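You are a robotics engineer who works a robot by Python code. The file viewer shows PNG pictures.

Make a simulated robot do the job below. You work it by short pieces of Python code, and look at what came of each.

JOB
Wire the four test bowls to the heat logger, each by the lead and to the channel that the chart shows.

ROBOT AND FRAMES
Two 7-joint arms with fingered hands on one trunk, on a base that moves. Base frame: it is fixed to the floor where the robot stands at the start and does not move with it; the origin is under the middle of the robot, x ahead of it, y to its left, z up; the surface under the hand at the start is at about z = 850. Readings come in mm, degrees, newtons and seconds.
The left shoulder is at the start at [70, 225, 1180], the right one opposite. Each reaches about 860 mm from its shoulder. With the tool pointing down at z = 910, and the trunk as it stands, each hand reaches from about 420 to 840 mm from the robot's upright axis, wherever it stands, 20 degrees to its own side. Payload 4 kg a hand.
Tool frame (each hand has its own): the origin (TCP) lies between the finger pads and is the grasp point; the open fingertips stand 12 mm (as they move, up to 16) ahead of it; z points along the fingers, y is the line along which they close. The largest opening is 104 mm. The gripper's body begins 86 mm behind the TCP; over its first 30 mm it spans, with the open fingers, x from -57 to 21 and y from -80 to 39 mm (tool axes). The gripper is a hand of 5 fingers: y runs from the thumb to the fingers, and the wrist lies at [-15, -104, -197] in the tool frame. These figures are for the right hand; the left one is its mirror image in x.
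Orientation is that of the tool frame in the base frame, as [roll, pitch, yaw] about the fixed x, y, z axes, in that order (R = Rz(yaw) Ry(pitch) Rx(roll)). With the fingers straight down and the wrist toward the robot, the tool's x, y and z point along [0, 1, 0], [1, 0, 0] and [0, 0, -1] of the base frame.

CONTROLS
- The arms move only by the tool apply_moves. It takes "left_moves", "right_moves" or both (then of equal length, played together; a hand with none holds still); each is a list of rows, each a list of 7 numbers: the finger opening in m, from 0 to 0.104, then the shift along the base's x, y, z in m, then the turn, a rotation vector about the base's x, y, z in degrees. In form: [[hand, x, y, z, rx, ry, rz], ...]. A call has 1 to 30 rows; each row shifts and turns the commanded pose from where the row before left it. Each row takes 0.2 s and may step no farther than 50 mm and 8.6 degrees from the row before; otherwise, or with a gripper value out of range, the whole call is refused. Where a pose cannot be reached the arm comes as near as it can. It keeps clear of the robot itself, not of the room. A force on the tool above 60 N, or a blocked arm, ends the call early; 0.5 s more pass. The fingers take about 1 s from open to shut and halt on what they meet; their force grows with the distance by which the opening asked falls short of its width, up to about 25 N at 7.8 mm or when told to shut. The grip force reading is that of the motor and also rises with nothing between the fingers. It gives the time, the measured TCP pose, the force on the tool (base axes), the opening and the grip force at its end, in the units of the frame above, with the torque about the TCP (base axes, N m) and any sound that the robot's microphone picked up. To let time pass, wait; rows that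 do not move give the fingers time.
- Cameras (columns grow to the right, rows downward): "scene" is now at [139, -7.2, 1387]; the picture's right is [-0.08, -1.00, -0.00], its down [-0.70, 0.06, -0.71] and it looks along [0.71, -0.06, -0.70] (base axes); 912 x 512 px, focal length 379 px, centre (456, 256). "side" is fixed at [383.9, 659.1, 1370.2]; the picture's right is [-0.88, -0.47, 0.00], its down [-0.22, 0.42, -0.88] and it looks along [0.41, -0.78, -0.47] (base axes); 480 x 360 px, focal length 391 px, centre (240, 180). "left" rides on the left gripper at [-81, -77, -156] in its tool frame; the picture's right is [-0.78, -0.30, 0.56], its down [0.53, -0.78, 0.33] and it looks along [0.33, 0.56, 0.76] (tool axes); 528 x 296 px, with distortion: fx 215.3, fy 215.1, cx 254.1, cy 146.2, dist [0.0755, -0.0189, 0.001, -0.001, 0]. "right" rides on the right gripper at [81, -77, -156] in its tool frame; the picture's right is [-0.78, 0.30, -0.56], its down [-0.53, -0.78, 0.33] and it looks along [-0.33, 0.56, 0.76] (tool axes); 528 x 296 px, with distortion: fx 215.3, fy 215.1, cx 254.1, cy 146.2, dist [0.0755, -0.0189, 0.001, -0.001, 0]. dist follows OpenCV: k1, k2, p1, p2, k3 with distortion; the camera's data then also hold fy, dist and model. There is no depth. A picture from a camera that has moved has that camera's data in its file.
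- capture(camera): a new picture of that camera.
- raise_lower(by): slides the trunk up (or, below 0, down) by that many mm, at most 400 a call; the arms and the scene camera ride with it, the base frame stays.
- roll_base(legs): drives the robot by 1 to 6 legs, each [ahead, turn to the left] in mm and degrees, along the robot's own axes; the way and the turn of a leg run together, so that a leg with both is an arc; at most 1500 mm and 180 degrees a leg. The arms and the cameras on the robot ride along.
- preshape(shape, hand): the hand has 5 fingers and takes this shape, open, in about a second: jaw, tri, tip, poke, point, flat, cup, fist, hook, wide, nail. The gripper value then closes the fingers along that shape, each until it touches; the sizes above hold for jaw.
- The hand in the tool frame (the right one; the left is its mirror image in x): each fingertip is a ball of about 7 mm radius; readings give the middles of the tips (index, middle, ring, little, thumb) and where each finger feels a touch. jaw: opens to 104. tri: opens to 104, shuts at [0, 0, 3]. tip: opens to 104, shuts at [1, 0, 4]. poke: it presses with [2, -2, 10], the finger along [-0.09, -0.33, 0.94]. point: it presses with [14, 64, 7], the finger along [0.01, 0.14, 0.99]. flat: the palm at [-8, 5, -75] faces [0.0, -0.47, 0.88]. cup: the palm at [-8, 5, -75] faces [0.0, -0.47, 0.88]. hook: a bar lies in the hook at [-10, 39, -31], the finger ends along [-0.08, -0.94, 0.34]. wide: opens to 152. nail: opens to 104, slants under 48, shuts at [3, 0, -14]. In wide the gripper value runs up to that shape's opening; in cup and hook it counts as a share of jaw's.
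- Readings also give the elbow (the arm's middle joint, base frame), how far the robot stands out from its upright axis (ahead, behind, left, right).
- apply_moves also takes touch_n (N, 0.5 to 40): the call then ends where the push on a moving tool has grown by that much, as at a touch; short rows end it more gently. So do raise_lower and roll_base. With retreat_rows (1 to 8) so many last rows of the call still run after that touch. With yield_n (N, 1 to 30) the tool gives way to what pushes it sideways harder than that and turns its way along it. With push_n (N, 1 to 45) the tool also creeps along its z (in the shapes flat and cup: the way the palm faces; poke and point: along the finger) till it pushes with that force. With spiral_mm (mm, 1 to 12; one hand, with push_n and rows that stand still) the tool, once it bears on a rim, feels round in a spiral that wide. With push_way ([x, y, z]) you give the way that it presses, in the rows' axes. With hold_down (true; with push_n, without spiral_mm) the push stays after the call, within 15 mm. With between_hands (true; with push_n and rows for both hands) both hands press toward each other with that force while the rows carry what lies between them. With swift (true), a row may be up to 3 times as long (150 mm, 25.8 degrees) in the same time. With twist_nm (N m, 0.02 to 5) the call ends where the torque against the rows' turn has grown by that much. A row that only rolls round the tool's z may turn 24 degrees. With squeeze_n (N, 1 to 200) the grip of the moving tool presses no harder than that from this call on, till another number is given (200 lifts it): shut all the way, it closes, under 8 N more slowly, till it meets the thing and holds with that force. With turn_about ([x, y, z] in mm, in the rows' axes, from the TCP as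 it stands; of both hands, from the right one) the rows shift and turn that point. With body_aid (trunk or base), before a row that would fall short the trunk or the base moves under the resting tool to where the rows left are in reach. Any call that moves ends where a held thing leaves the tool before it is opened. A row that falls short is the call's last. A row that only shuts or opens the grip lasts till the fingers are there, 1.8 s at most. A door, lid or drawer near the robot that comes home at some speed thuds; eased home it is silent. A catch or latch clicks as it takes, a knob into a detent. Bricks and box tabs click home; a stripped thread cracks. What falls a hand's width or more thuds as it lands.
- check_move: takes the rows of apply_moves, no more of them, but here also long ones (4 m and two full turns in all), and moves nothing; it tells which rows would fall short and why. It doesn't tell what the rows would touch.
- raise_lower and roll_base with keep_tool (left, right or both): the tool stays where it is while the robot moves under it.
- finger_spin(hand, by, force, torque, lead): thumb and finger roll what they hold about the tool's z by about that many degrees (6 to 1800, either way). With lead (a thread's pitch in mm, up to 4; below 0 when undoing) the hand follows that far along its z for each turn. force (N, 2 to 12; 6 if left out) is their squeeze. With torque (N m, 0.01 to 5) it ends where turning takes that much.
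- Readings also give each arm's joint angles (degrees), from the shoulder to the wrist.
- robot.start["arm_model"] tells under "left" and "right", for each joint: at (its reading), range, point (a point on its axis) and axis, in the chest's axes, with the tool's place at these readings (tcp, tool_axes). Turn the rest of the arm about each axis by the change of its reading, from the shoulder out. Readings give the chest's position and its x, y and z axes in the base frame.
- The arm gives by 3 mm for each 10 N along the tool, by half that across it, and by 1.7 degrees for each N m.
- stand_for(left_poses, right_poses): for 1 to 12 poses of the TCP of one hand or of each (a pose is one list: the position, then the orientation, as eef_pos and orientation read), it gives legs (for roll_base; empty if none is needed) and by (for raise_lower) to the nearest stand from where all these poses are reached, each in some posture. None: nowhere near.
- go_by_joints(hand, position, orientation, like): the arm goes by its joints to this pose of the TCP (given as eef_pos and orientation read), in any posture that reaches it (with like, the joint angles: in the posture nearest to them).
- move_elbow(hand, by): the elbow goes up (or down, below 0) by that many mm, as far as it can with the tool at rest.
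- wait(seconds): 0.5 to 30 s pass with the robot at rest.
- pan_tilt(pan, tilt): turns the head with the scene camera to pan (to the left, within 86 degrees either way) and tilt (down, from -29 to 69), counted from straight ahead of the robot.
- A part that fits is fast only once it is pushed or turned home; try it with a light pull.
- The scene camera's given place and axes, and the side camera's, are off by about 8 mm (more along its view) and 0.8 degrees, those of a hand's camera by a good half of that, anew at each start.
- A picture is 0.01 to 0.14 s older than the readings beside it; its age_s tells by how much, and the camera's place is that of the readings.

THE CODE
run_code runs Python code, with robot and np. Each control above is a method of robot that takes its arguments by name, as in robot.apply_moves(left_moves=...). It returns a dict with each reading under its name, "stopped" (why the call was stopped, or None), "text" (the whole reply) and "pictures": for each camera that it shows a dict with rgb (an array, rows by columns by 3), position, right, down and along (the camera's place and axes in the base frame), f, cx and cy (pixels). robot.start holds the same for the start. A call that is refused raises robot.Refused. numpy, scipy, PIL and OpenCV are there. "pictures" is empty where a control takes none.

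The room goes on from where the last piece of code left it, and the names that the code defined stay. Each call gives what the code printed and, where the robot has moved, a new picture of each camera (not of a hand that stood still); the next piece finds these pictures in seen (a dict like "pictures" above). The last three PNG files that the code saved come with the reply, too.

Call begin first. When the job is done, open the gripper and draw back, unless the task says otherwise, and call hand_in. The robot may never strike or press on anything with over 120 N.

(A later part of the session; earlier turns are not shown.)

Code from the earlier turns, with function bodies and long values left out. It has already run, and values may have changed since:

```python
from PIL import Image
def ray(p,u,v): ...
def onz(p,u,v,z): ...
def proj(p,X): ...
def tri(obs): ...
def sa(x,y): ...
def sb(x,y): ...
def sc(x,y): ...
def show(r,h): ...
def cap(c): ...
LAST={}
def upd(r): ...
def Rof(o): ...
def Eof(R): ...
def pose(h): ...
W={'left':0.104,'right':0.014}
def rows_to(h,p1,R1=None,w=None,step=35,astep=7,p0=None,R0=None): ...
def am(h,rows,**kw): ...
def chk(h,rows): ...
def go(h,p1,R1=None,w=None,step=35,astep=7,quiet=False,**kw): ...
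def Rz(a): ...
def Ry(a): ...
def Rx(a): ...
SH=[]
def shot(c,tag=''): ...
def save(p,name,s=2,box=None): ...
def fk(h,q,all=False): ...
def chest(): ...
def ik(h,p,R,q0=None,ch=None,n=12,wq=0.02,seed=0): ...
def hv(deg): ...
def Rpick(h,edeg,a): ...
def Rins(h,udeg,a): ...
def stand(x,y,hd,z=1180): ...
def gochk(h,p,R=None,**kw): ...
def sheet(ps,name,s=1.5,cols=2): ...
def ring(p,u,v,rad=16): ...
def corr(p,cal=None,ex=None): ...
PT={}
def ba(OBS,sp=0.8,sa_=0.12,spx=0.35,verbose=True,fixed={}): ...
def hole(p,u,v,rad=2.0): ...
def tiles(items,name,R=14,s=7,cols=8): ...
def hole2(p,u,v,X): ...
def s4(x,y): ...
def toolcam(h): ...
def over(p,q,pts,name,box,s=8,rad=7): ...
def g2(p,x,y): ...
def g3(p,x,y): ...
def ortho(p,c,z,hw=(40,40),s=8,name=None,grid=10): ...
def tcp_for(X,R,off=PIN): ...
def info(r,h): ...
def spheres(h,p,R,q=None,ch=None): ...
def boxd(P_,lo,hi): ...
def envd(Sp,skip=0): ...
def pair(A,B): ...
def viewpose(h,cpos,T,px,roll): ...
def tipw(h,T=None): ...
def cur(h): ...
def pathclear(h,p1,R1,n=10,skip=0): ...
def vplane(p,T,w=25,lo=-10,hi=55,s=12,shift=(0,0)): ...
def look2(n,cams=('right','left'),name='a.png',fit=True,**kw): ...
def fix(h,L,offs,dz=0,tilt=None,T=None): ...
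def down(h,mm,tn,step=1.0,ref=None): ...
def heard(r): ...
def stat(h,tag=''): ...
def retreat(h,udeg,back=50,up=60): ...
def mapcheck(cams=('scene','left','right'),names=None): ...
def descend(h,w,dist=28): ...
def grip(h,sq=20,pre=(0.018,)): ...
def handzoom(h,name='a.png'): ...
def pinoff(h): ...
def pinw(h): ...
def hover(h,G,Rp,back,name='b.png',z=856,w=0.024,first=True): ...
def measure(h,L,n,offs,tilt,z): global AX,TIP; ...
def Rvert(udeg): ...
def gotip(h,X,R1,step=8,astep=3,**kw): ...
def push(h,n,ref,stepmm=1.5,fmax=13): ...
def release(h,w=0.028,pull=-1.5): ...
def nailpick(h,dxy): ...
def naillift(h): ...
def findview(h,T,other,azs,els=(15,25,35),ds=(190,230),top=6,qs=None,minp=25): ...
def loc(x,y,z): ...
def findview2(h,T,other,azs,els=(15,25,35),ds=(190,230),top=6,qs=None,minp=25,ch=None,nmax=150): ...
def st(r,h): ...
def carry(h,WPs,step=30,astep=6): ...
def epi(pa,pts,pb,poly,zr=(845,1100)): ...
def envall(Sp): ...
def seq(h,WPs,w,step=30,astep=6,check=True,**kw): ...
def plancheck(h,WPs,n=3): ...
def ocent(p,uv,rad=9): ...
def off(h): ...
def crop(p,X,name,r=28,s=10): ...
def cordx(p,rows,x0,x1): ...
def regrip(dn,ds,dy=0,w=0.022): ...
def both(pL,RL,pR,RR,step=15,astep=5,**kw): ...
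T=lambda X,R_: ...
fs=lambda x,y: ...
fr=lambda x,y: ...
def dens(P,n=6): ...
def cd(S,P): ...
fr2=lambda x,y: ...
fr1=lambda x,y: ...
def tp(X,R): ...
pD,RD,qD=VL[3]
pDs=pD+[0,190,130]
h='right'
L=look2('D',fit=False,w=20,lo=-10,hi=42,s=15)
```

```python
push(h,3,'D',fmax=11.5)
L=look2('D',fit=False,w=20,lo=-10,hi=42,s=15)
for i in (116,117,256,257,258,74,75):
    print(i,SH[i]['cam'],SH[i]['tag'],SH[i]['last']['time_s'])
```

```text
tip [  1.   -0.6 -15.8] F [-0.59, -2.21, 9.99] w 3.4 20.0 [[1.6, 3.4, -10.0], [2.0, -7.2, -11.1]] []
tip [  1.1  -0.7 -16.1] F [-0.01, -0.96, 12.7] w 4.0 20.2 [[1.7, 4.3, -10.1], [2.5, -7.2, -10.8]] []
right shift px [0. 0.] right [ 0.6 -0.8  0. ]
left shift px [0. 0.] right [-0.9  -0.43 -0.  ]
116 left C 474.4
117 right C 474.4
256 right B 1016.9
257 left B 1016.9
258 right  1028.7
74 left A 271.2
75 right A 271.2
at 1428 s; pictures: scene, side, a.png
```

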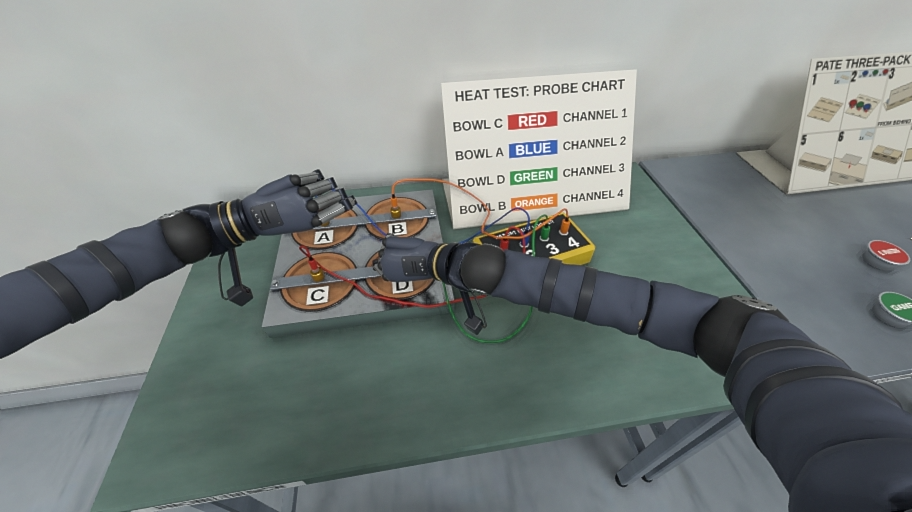

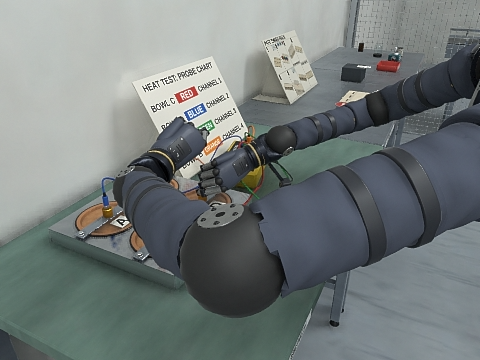

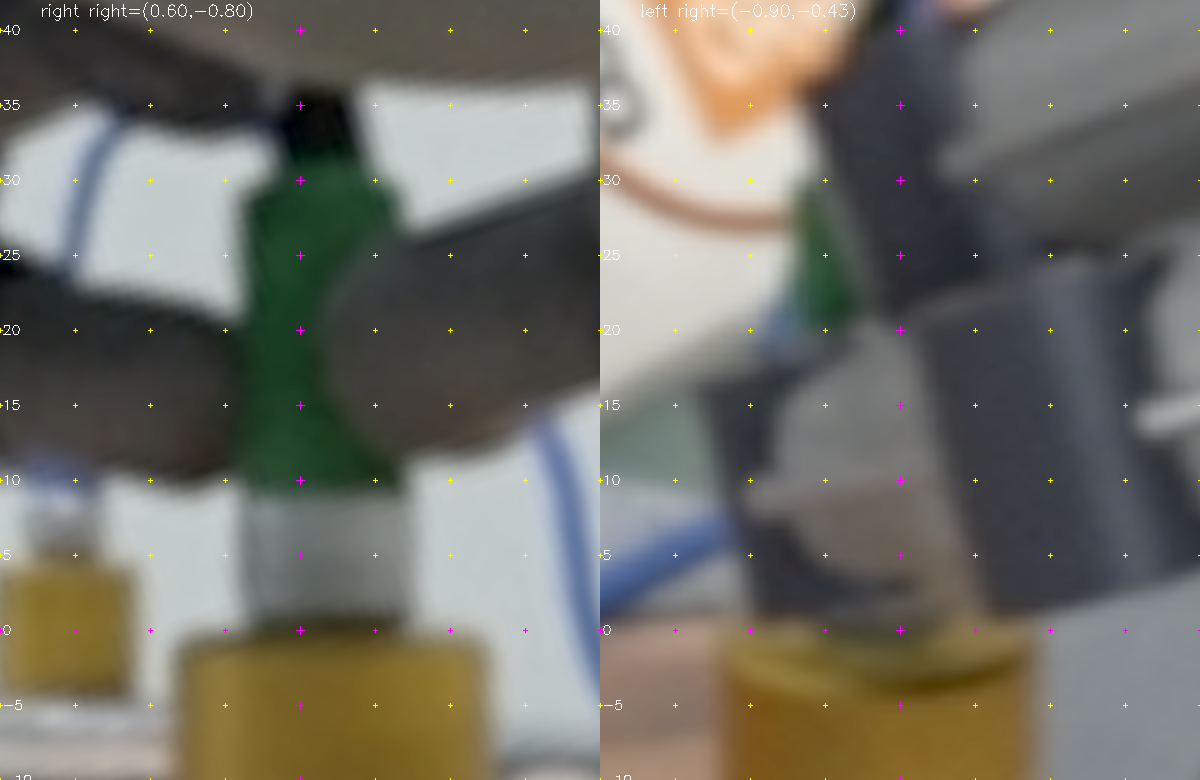

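```python
for i in range(12):
    F=LAST[h+'_mean force'][2]
    if F<-1.0: break
    d=float(np.clip((F+1.5)*0.45,0.8,3))
    r=am(h,[[W[h],0,0,d/1000,0,0,0]]); r2=upd(robot.wait(seconds=0.5)); print('z',r2[h+'_eef_pos'][2],'F',r2[h+'_mean force'],heard(r)+heard(r2))
r=am(h,[[0.012,0,0,0,0,0,0],[0.018,0,0,0,0,0,0],[0.024,0,0,0,0,0,0],[0.024,0,0,0,0,0,0]]); st(r,h)
L=look2('D',fit=False,w=20,lo=-10,hi=42,s=15)
save(L['right'][0],'b.png',2.5); save(L['left'][0],'c.png',2.5)
```

```text
z 926.6 F [-0.37, -1.8, 8.67] []
z 926.7 F [-0.77, -1.32, 4.58] []
z 927.2 F [-0.75, 1.27, 1.04] []
z 927.0 F [0.56, 1.79, 0.33] []
z 927.6 F [-1.55, -0.03, -5.13] []
t 1436.6 w 24.2 gf 0.1 [] F [1.0, 0.6, -0.9] []
right shift px [0. 0.] right [ 0.6 -0.8  0. ]
left shift px [0. 0.] right [-0.9  -0.43 -0.  ]
at 1437 s; pictures: scene, right, side, a.png, b.png, c.png
```

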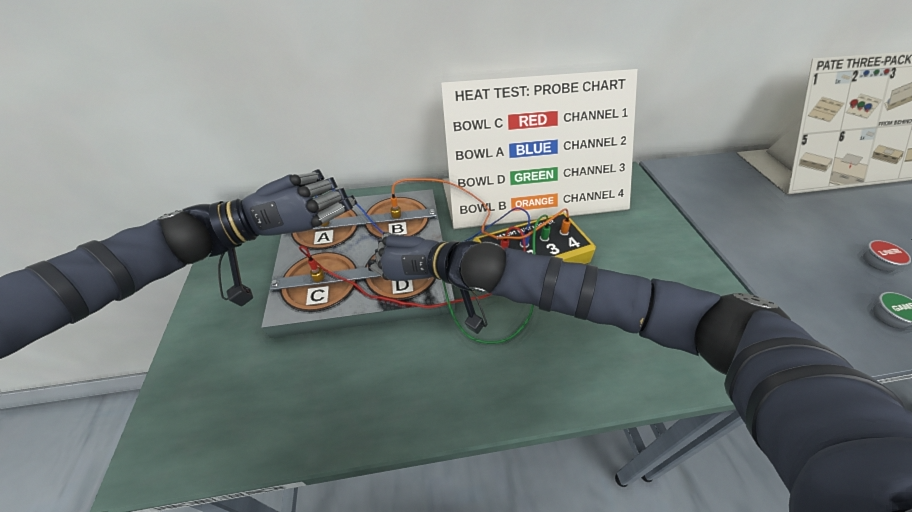

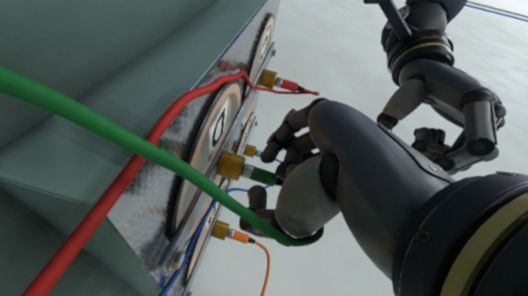

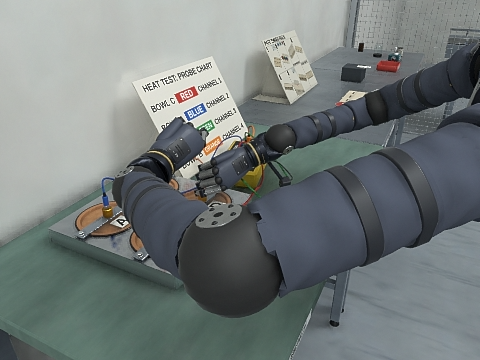

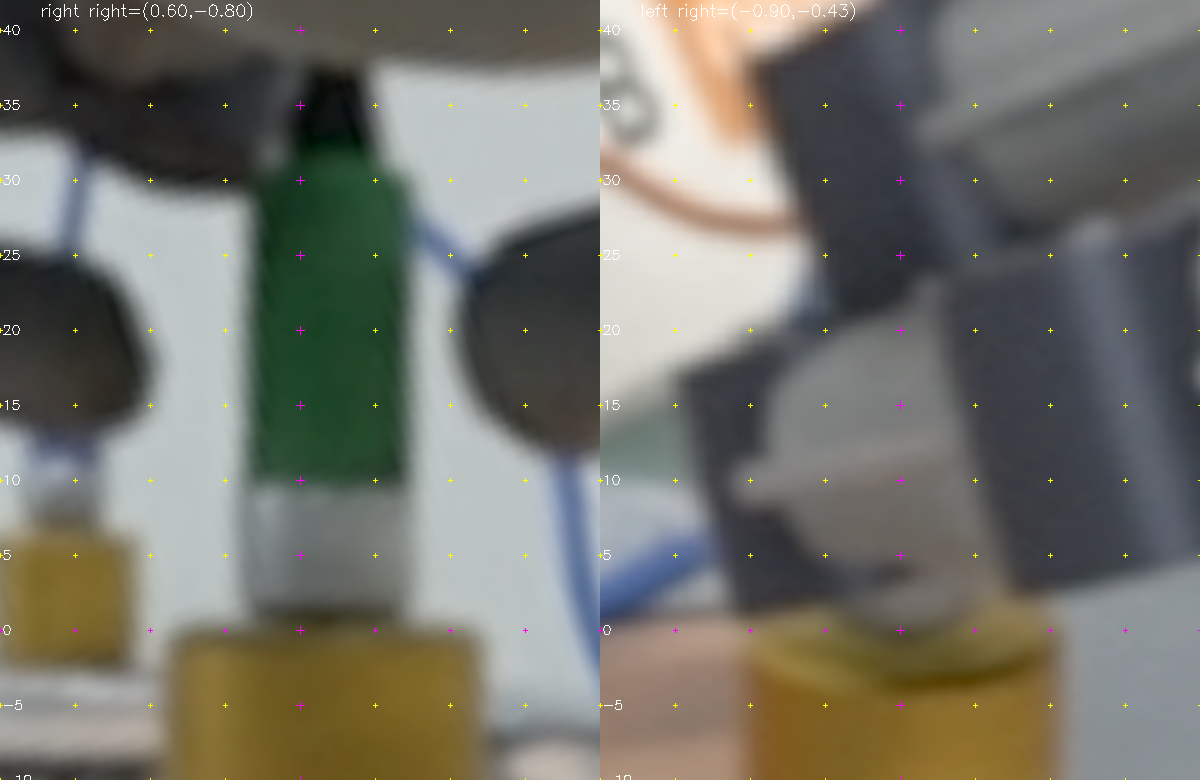

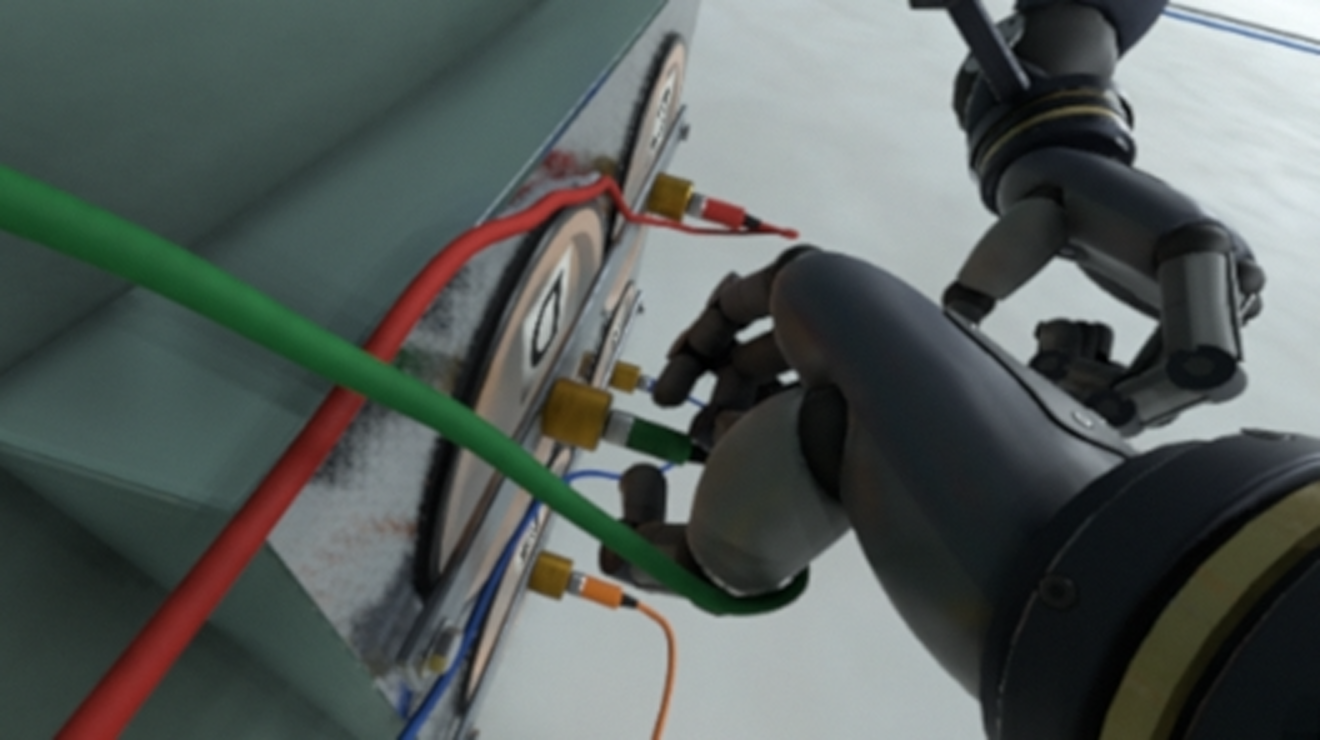

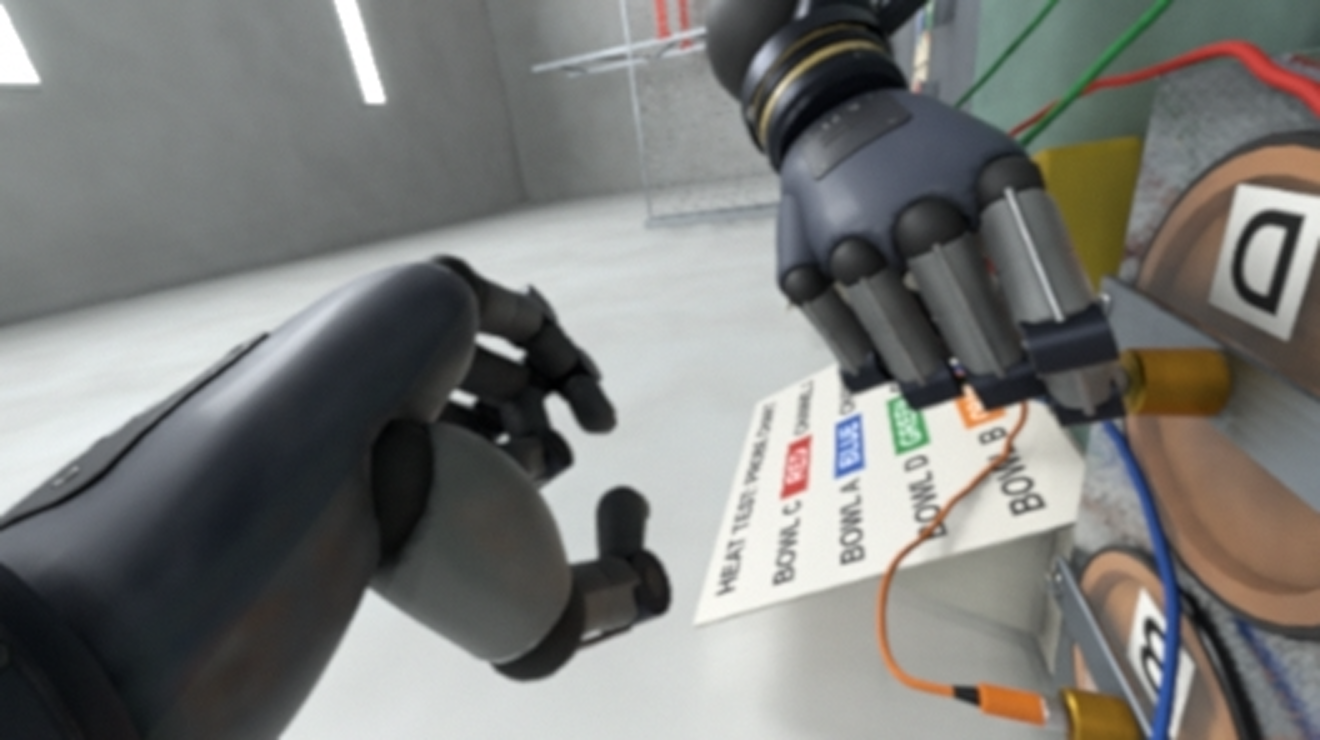

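```python
seq('left',[(pD+[0,90,60],RD),(pDs,RD)],0.02,step=20,astep=6)
p,R=pose(h)
r=go(h,p-hv(10)*22+[0,0,2],R,step=4,touch_n=3)
if not r['stopped']: r=go(h,p-hv(10)*55+[0,5,10],R,step=5,touch_n=3)
pr=shot('right'); save(pr,'b.png',2.5)
```

```text
left at [ 838.6  244.9 1192.9] err 1.0 0.2 J [85.6, 61.2, -89.0, 68.9, 5.3, 70.4, 26.7]
right at [821.3 -10.4 931. ] err 2.1 mm 0.0 deg F [0.5, 0.4, 0.6] w 24.2 J [49.6, 31.6, -73.5, 98.0, 24.7, -22.3, -38.2]
right at [790.3 -12.5 936.4] err 1.3 mm 0.0 deg F [0.5, 0.1, -0.8] w 24.2 J [45.4, 33.5, -70.8, 105.2, 20.4, -26.5, -36.4]
at 1444 s; pictures: scene, right, left, side, b.png
```

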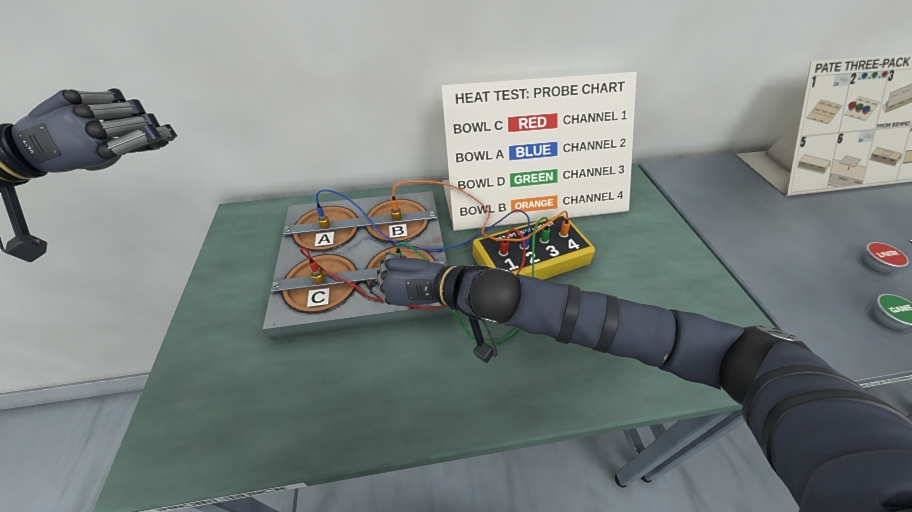

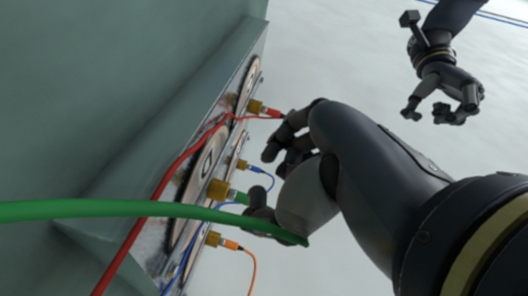

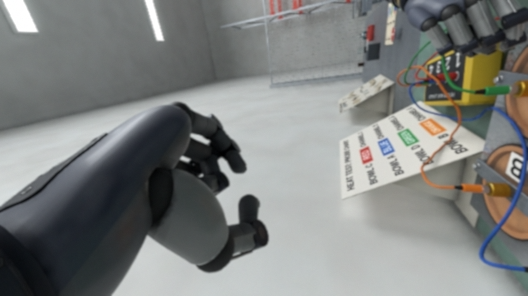

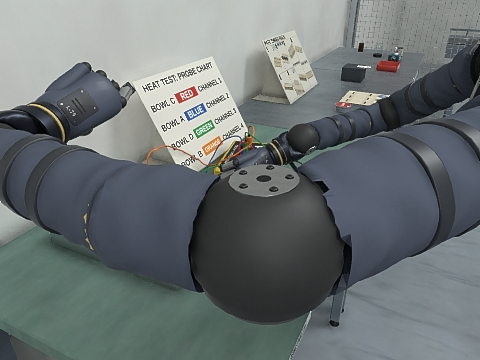

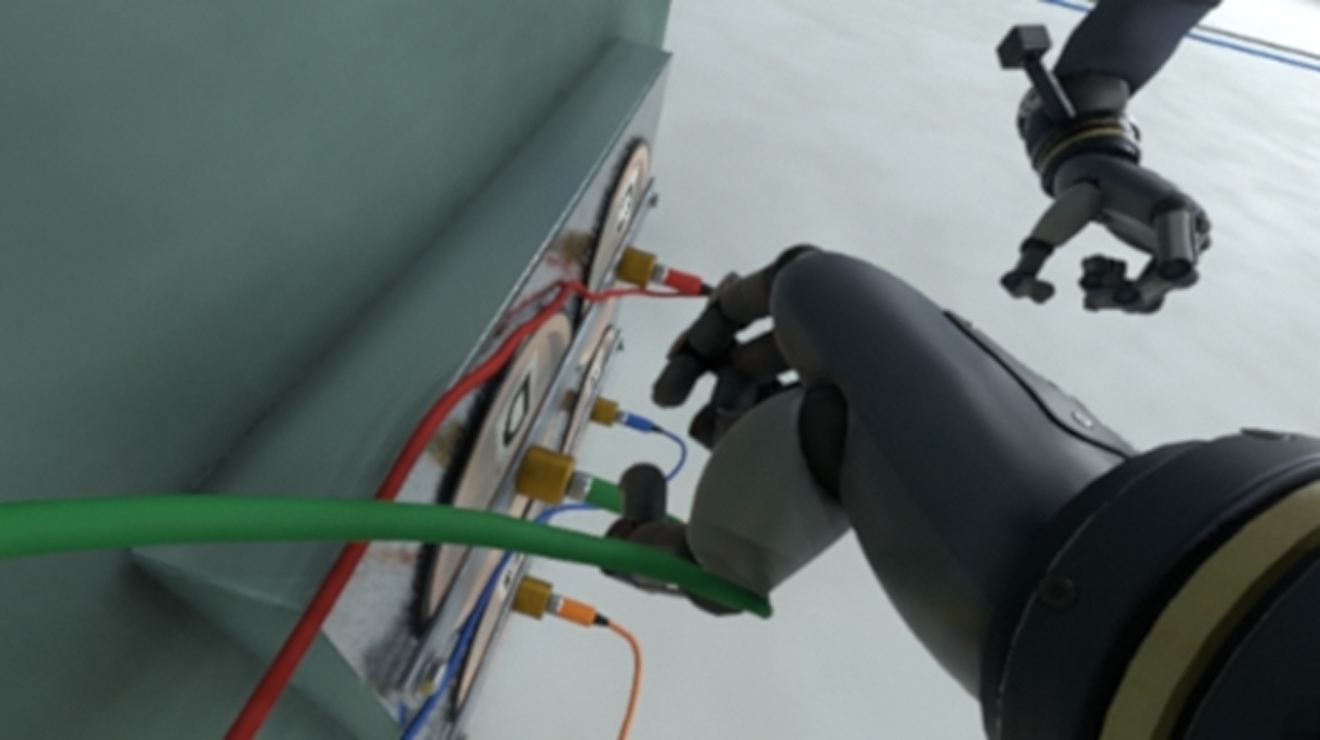

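```python
p,R=pose(h)
r=go(h,p+[-45,18,8],R,step=5,touch_n=3)
if not r['stopped']: r=go(h,p+[-95,25,35],R,step=6,touch_n=3)
pr=shot('right'); save(pr,'b.png',2.5)
```

```text
right at [746.    5.5 945.1] err 1.0 mm 0.0 deg F [0.2, 0.3, -0.6] w 24.2 J [39.9, 32.4, -68.3, 113.4, 13.7, -34.2, -33.9]
right at [694.6  13.5 969.4] err 2.3 mm 0.0 deg F [-0.5, 1.4, 0.0] w 24.2 J [36.3, 32.2, -67.4, 124.3, 8.8, -44.0, -31.7]
at 1449 s; pictures: scene, right, side, b.png
```

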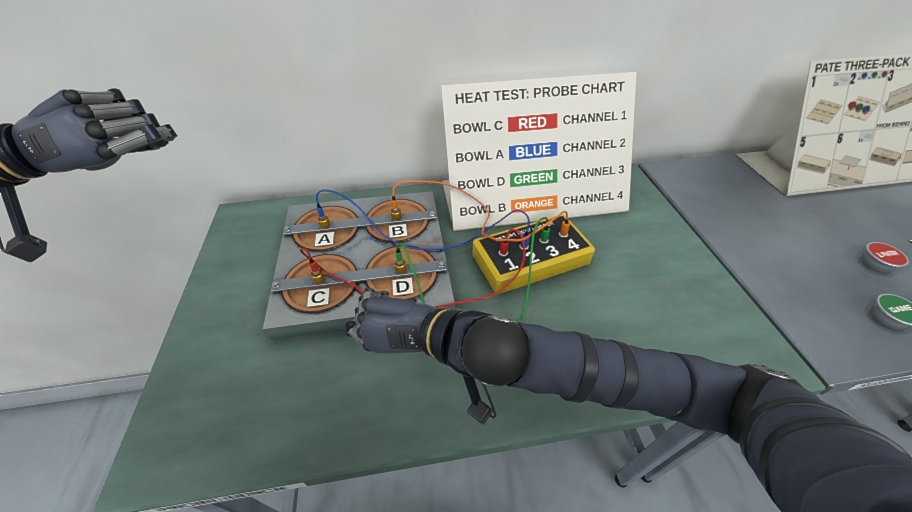

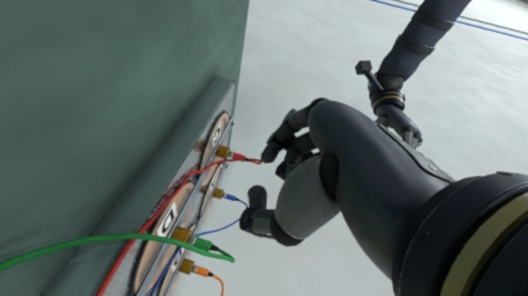

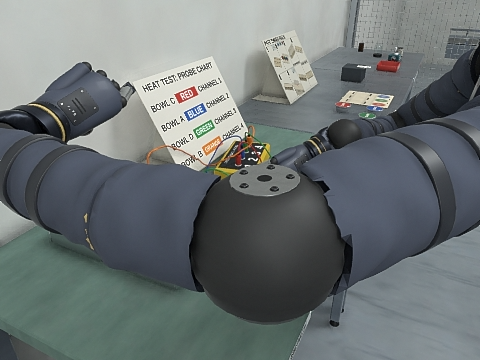

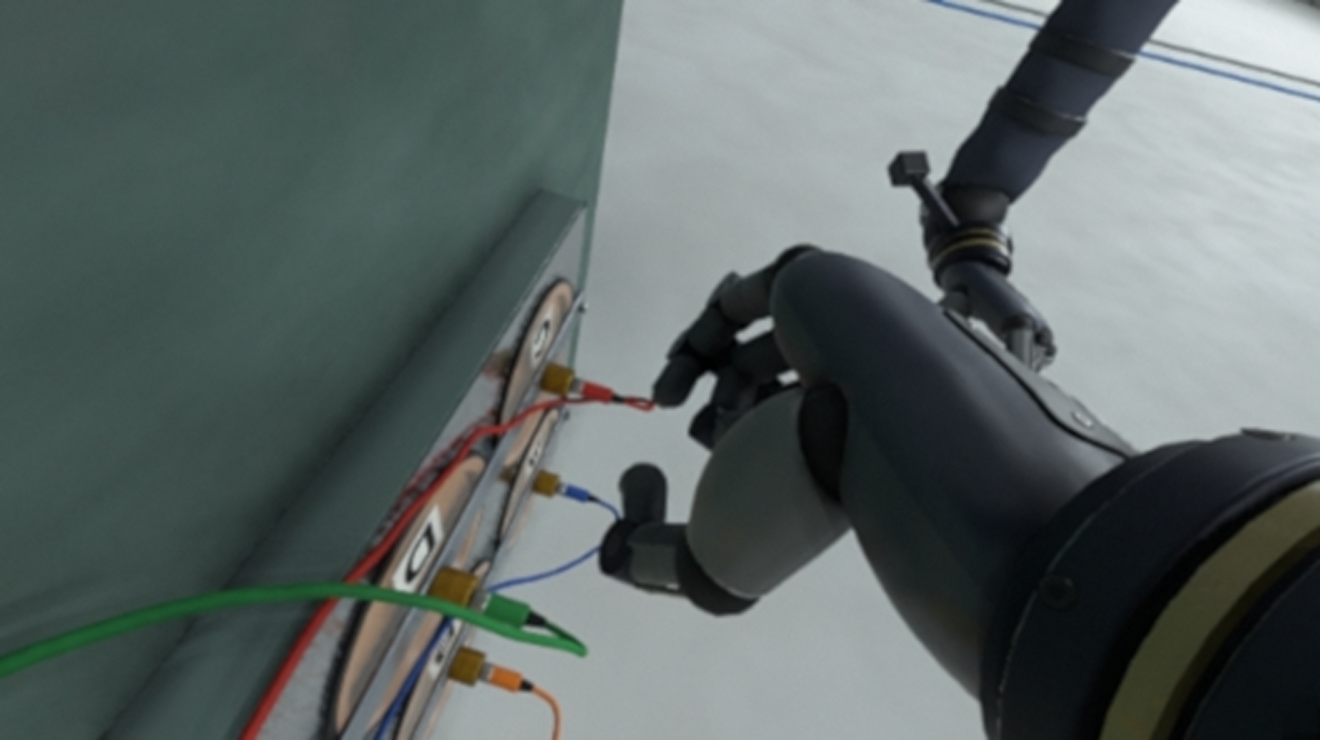

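```python
p,R=pose(h)
go(h,p+[5,-20,110],R,step=20)
pr0=L['right'][0]; pl0=L['left'][0]
ims=[]
for n in 'ABCD':
    T=np.array([PT[n][0],PT[n][1],912.8]); ims.append(vplane(pr0,T,w=18,lo=-20,hi=45,s=9)[0])
ims.append(vplane(pl0,np.array([PT['B'][0],PT['B'][1],912.8]),w=18,lo=-20,hi=45,s=9)[0])
Image.fromarray(np.hstack(ims)).save('a.png')
ims=[]
for i,n in((74,'A'),(116,'C'),(256,'B')):
    ims.append(vplane(SH[i],np.array([PT[n][0],PT[n][1],912.8]),w=18,lo=-20,hi=45,s=9)[0])
Image.fromarray(np.hstack(ims)).save('b.png')
print([(i,SH[i]['cam'],SH[i]['tag'],SH[i]['last']['time_s']) for i in list(range(72,80))+list(range(114,121))+list(range(254,262))])
```

```text
right at [ 699.7   -8.3 1081.2] err 2.5 mm 0.3 deg F [0.3, 0.3, 0.3] w 24.2 J [50.9, 34.6, -61.5, 133.0, 26.8, -56.2, -31.2]
[(72, 'left', 'A', 263.8), (73, 'right', 'A', 263.8), (74, 'left', 'A', 271.2), (75, 'right', 'A', 271.2), (76, 'left', 'A', 277.4), (77, 'right', 'A', 277.4), (78, 'left', 'A', 281.8), (79, 'right', 'A', 281.8), (114, 'left', 'C', 466.9), (115, 'right', 'C', 466.9), (116, 'left', 'C', 474.4), (117, 'right', 'C', 474.4), (118, 'left', 'C', 486.4), (119, 'right', 'C', 486.4), (120, 'scene', '', 502.0), (254, 'right', 'B', 1006.3), (255, 'left', 'B', 1006.3), (256, 'right', 'B', 1016.9), (257, 'left', 'B', 1016.9), (258, 'right', '', 1028.7), (259, 'left', '', 1041.7), (260, 'scene', '', 1041.7), (261, 'scene', '', 1043.8)]
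at 1451 s; pictures: scene, right, side, a.png, b.png
```

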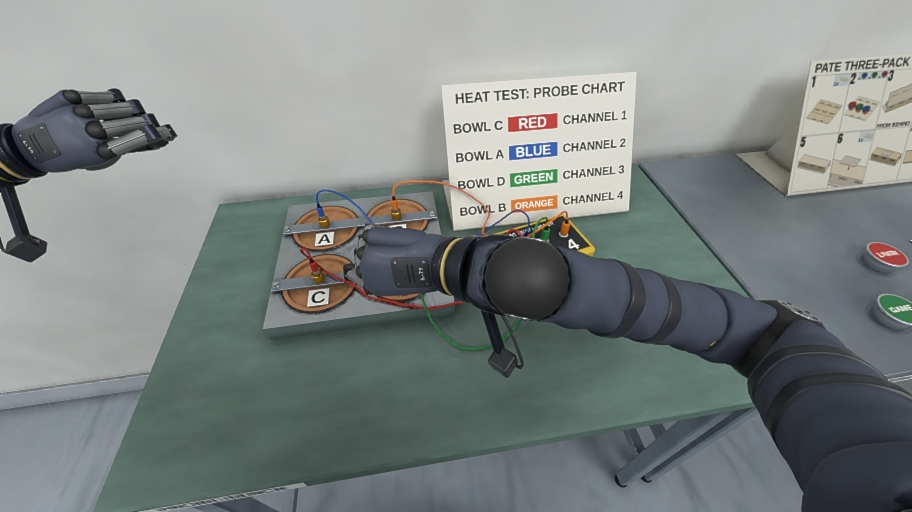

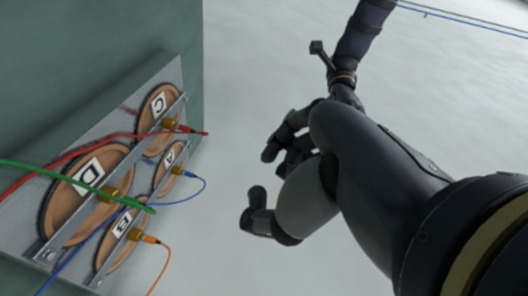

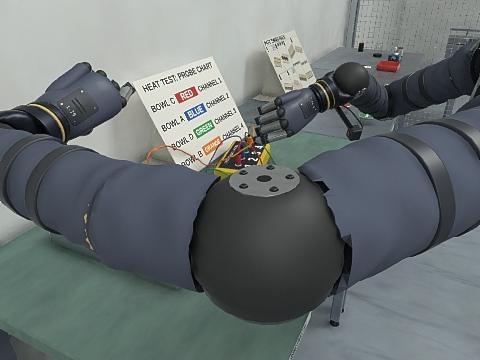

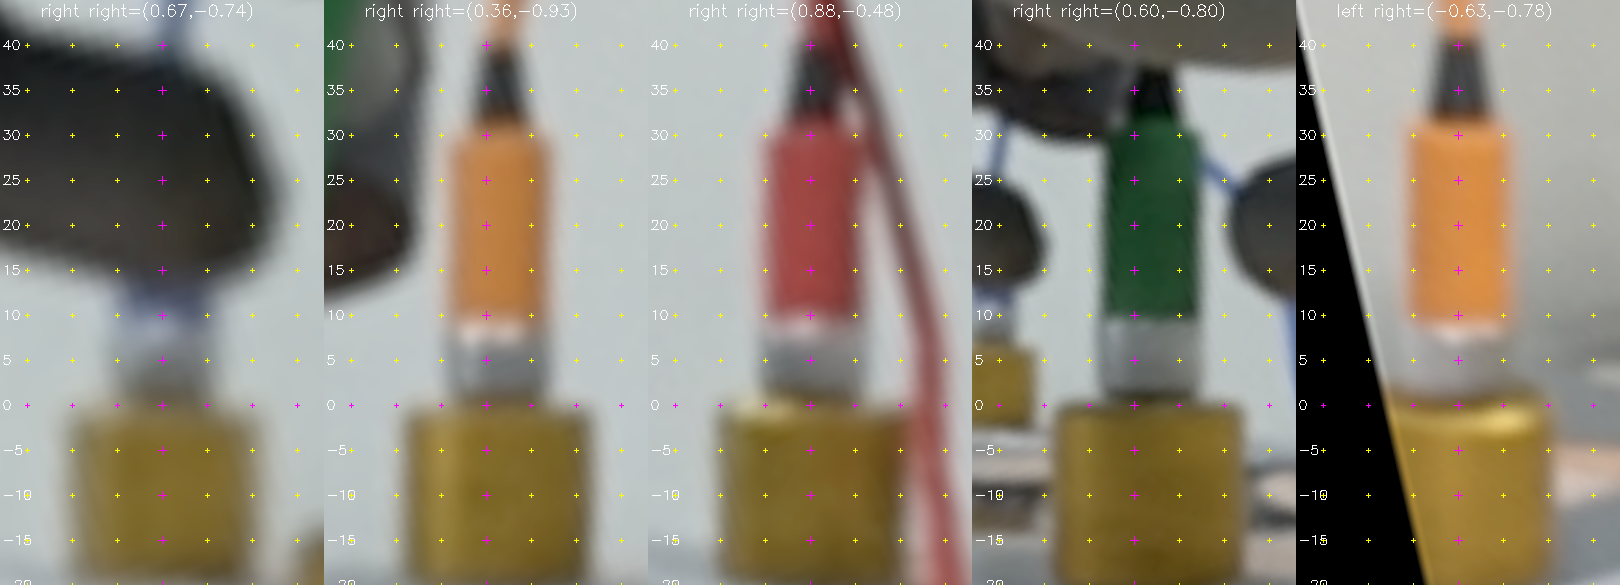

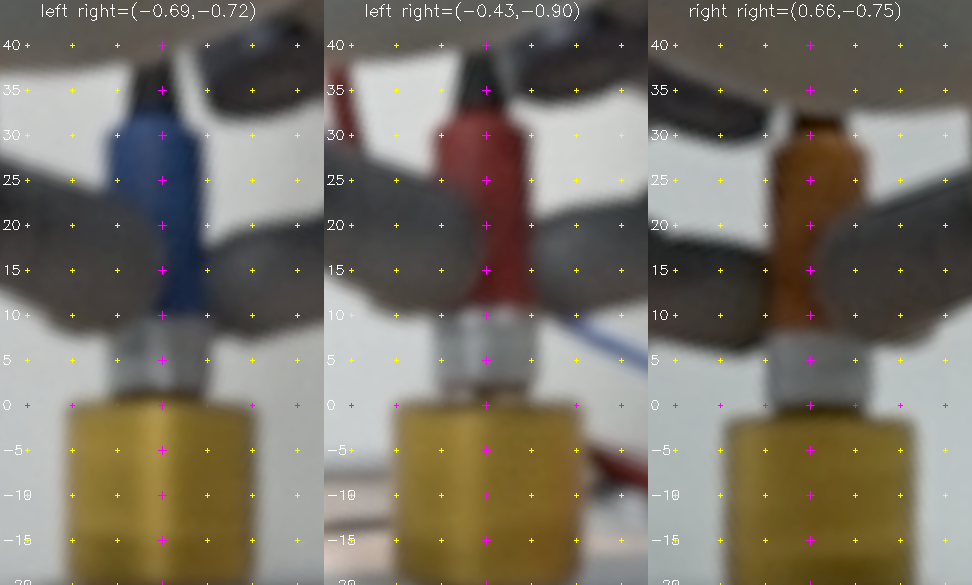

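```python
R=pose(h)[1]; R25=Rins(h,15,32)
WR=[(np.array([700,-200,1110.]),R),(np.array([730,-380,1080.]),R25),(np.array([770,-400,975.]),R25)]
plancheck(h,WR)
seq(h,WR,0.024,step=25,astep=6)
upd(robot.wait(seconds=1)); pr=shot('right')
ims=[vplane(pr,PT[n],w=18,lo=-15,hi=50,s=9)[0] for n in('ch1','ch2','ch3','ch4')]
Image.fromarray(np.hstack(ims)).save('a.png'); save(pr,'b.png',2.5)
```

```text
[ 700. -200. 1110.] margin 6 [ 32.  75. -33. 136.  74. -30. -64.] pair 299 {}
[ 730. -380. 1080.] margin 16 [   5.   55.   18.  107.  107.  -73. -115.] pair 455 {}
[ 770. -400.  975.] margin 40 [   9.   47.   10.   90.  102.  -74. -132.] pair 448 {}
right at [ 768.9 -398.7  974.1] err 1.9 0.2 J [41.7, 79.7, -60.1, 90.9, 153.5, -43.2, -158.6]
at 1456 s; pictures: scene, right, side, a.png, b.png
```

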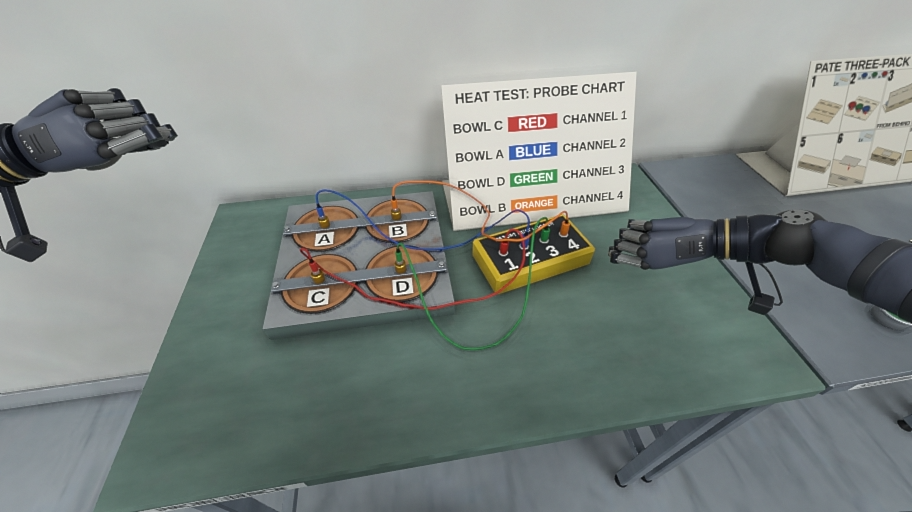

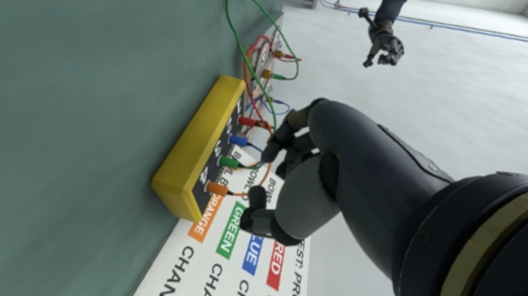

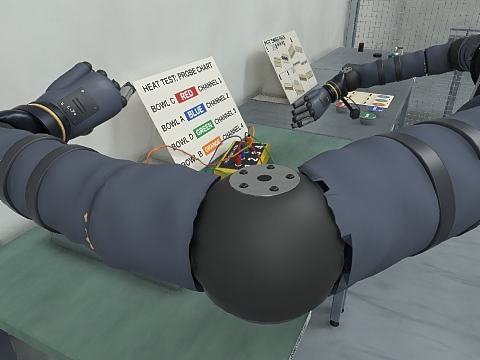

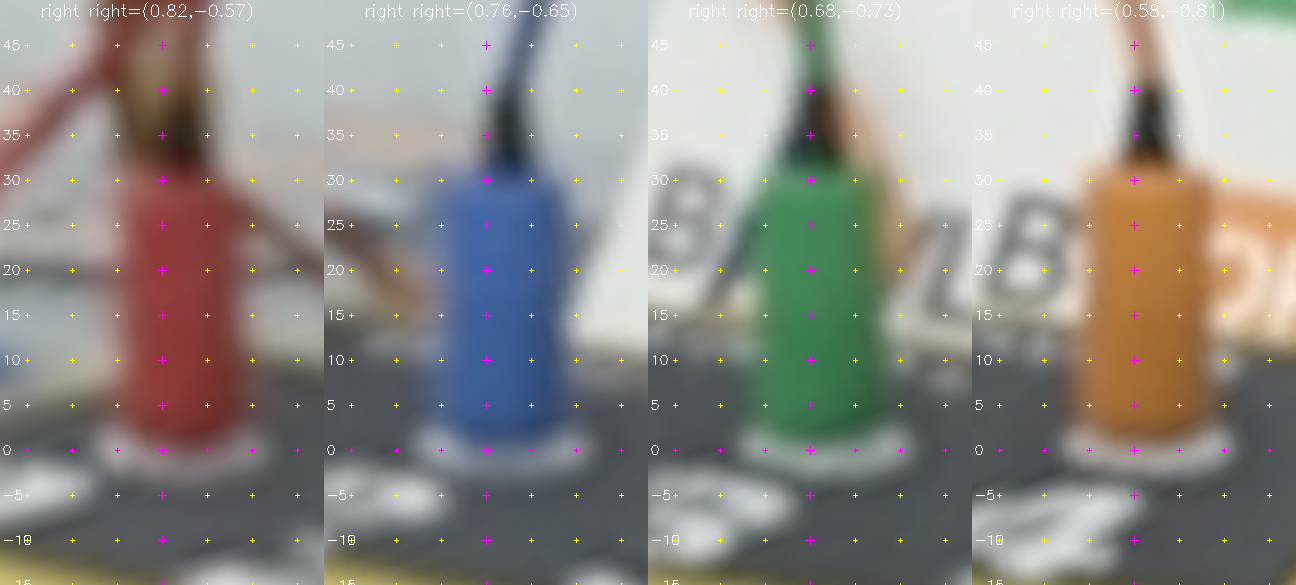

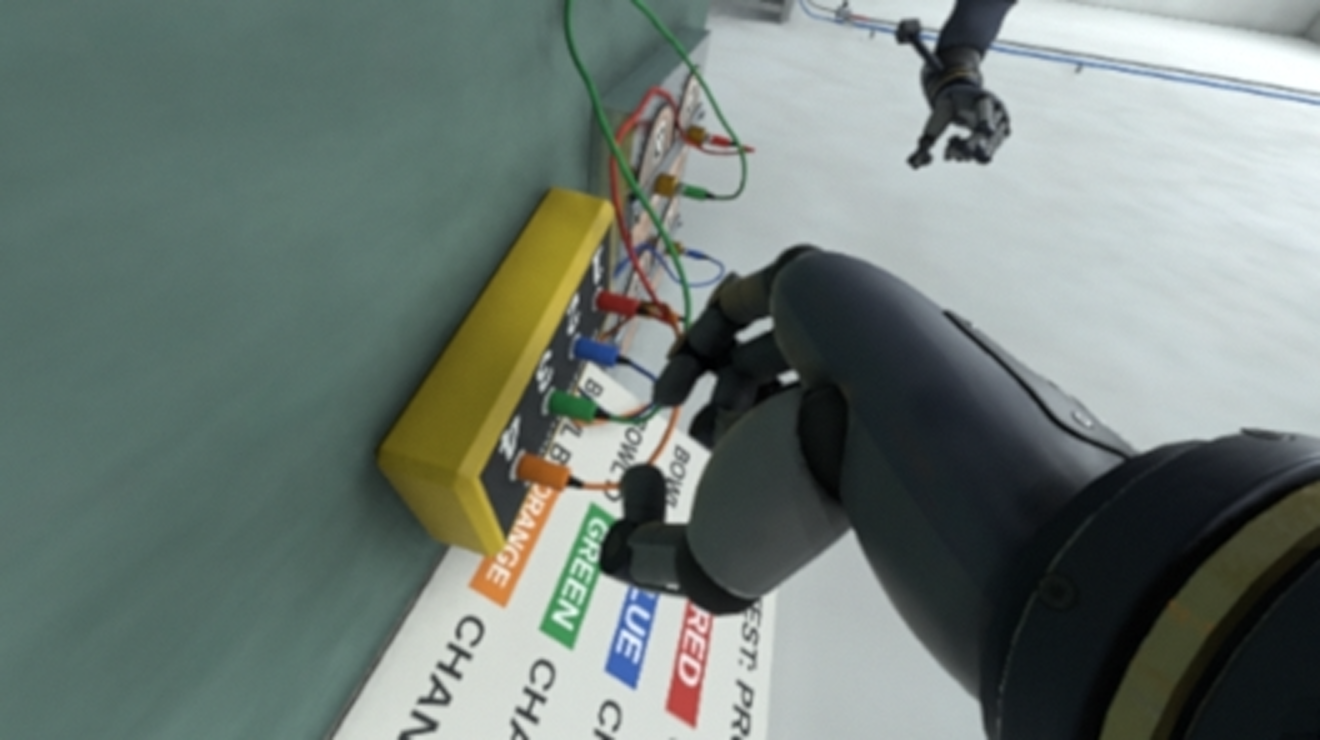

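```python
p,R=pose('right')
seq('right',[(p+[-10,0,150],R)],0.06,step=25)
am('left',[[0.06,0,0,0,0,0,0]]*4)
r=upd(robot.roll_base(legs=[[-160,0]])); print(r['stopped'],r['robot x, y, heading'],heard(r))
r=upd(robot.wait(seconds=3)); print(pose('left')[0],pose('right')[0],r['left_gripper_width'],r['right_gripper_width'],heard(r))
s=shot('scene'); save(s,'a.png',4,(270,50,630,320))
Image.fromarray(robot.start['pictures']['scene']['rgb']).save('b.png')
```

```text
right at [ 759.1 -399.6 1122.8] err 1.6 0.0 J [52.9, 86.8, -50.6, 98.5, 143.3, -51.8, -133.6]
None [55.9, -33.7, 0.5] []
[ 676.8  241.9 1193.4] [ 599.3 -400.7 1122.7] 59.9 60.6 []
at 1464 s; pictures: scene, right, left, side, a.png, b.png
```

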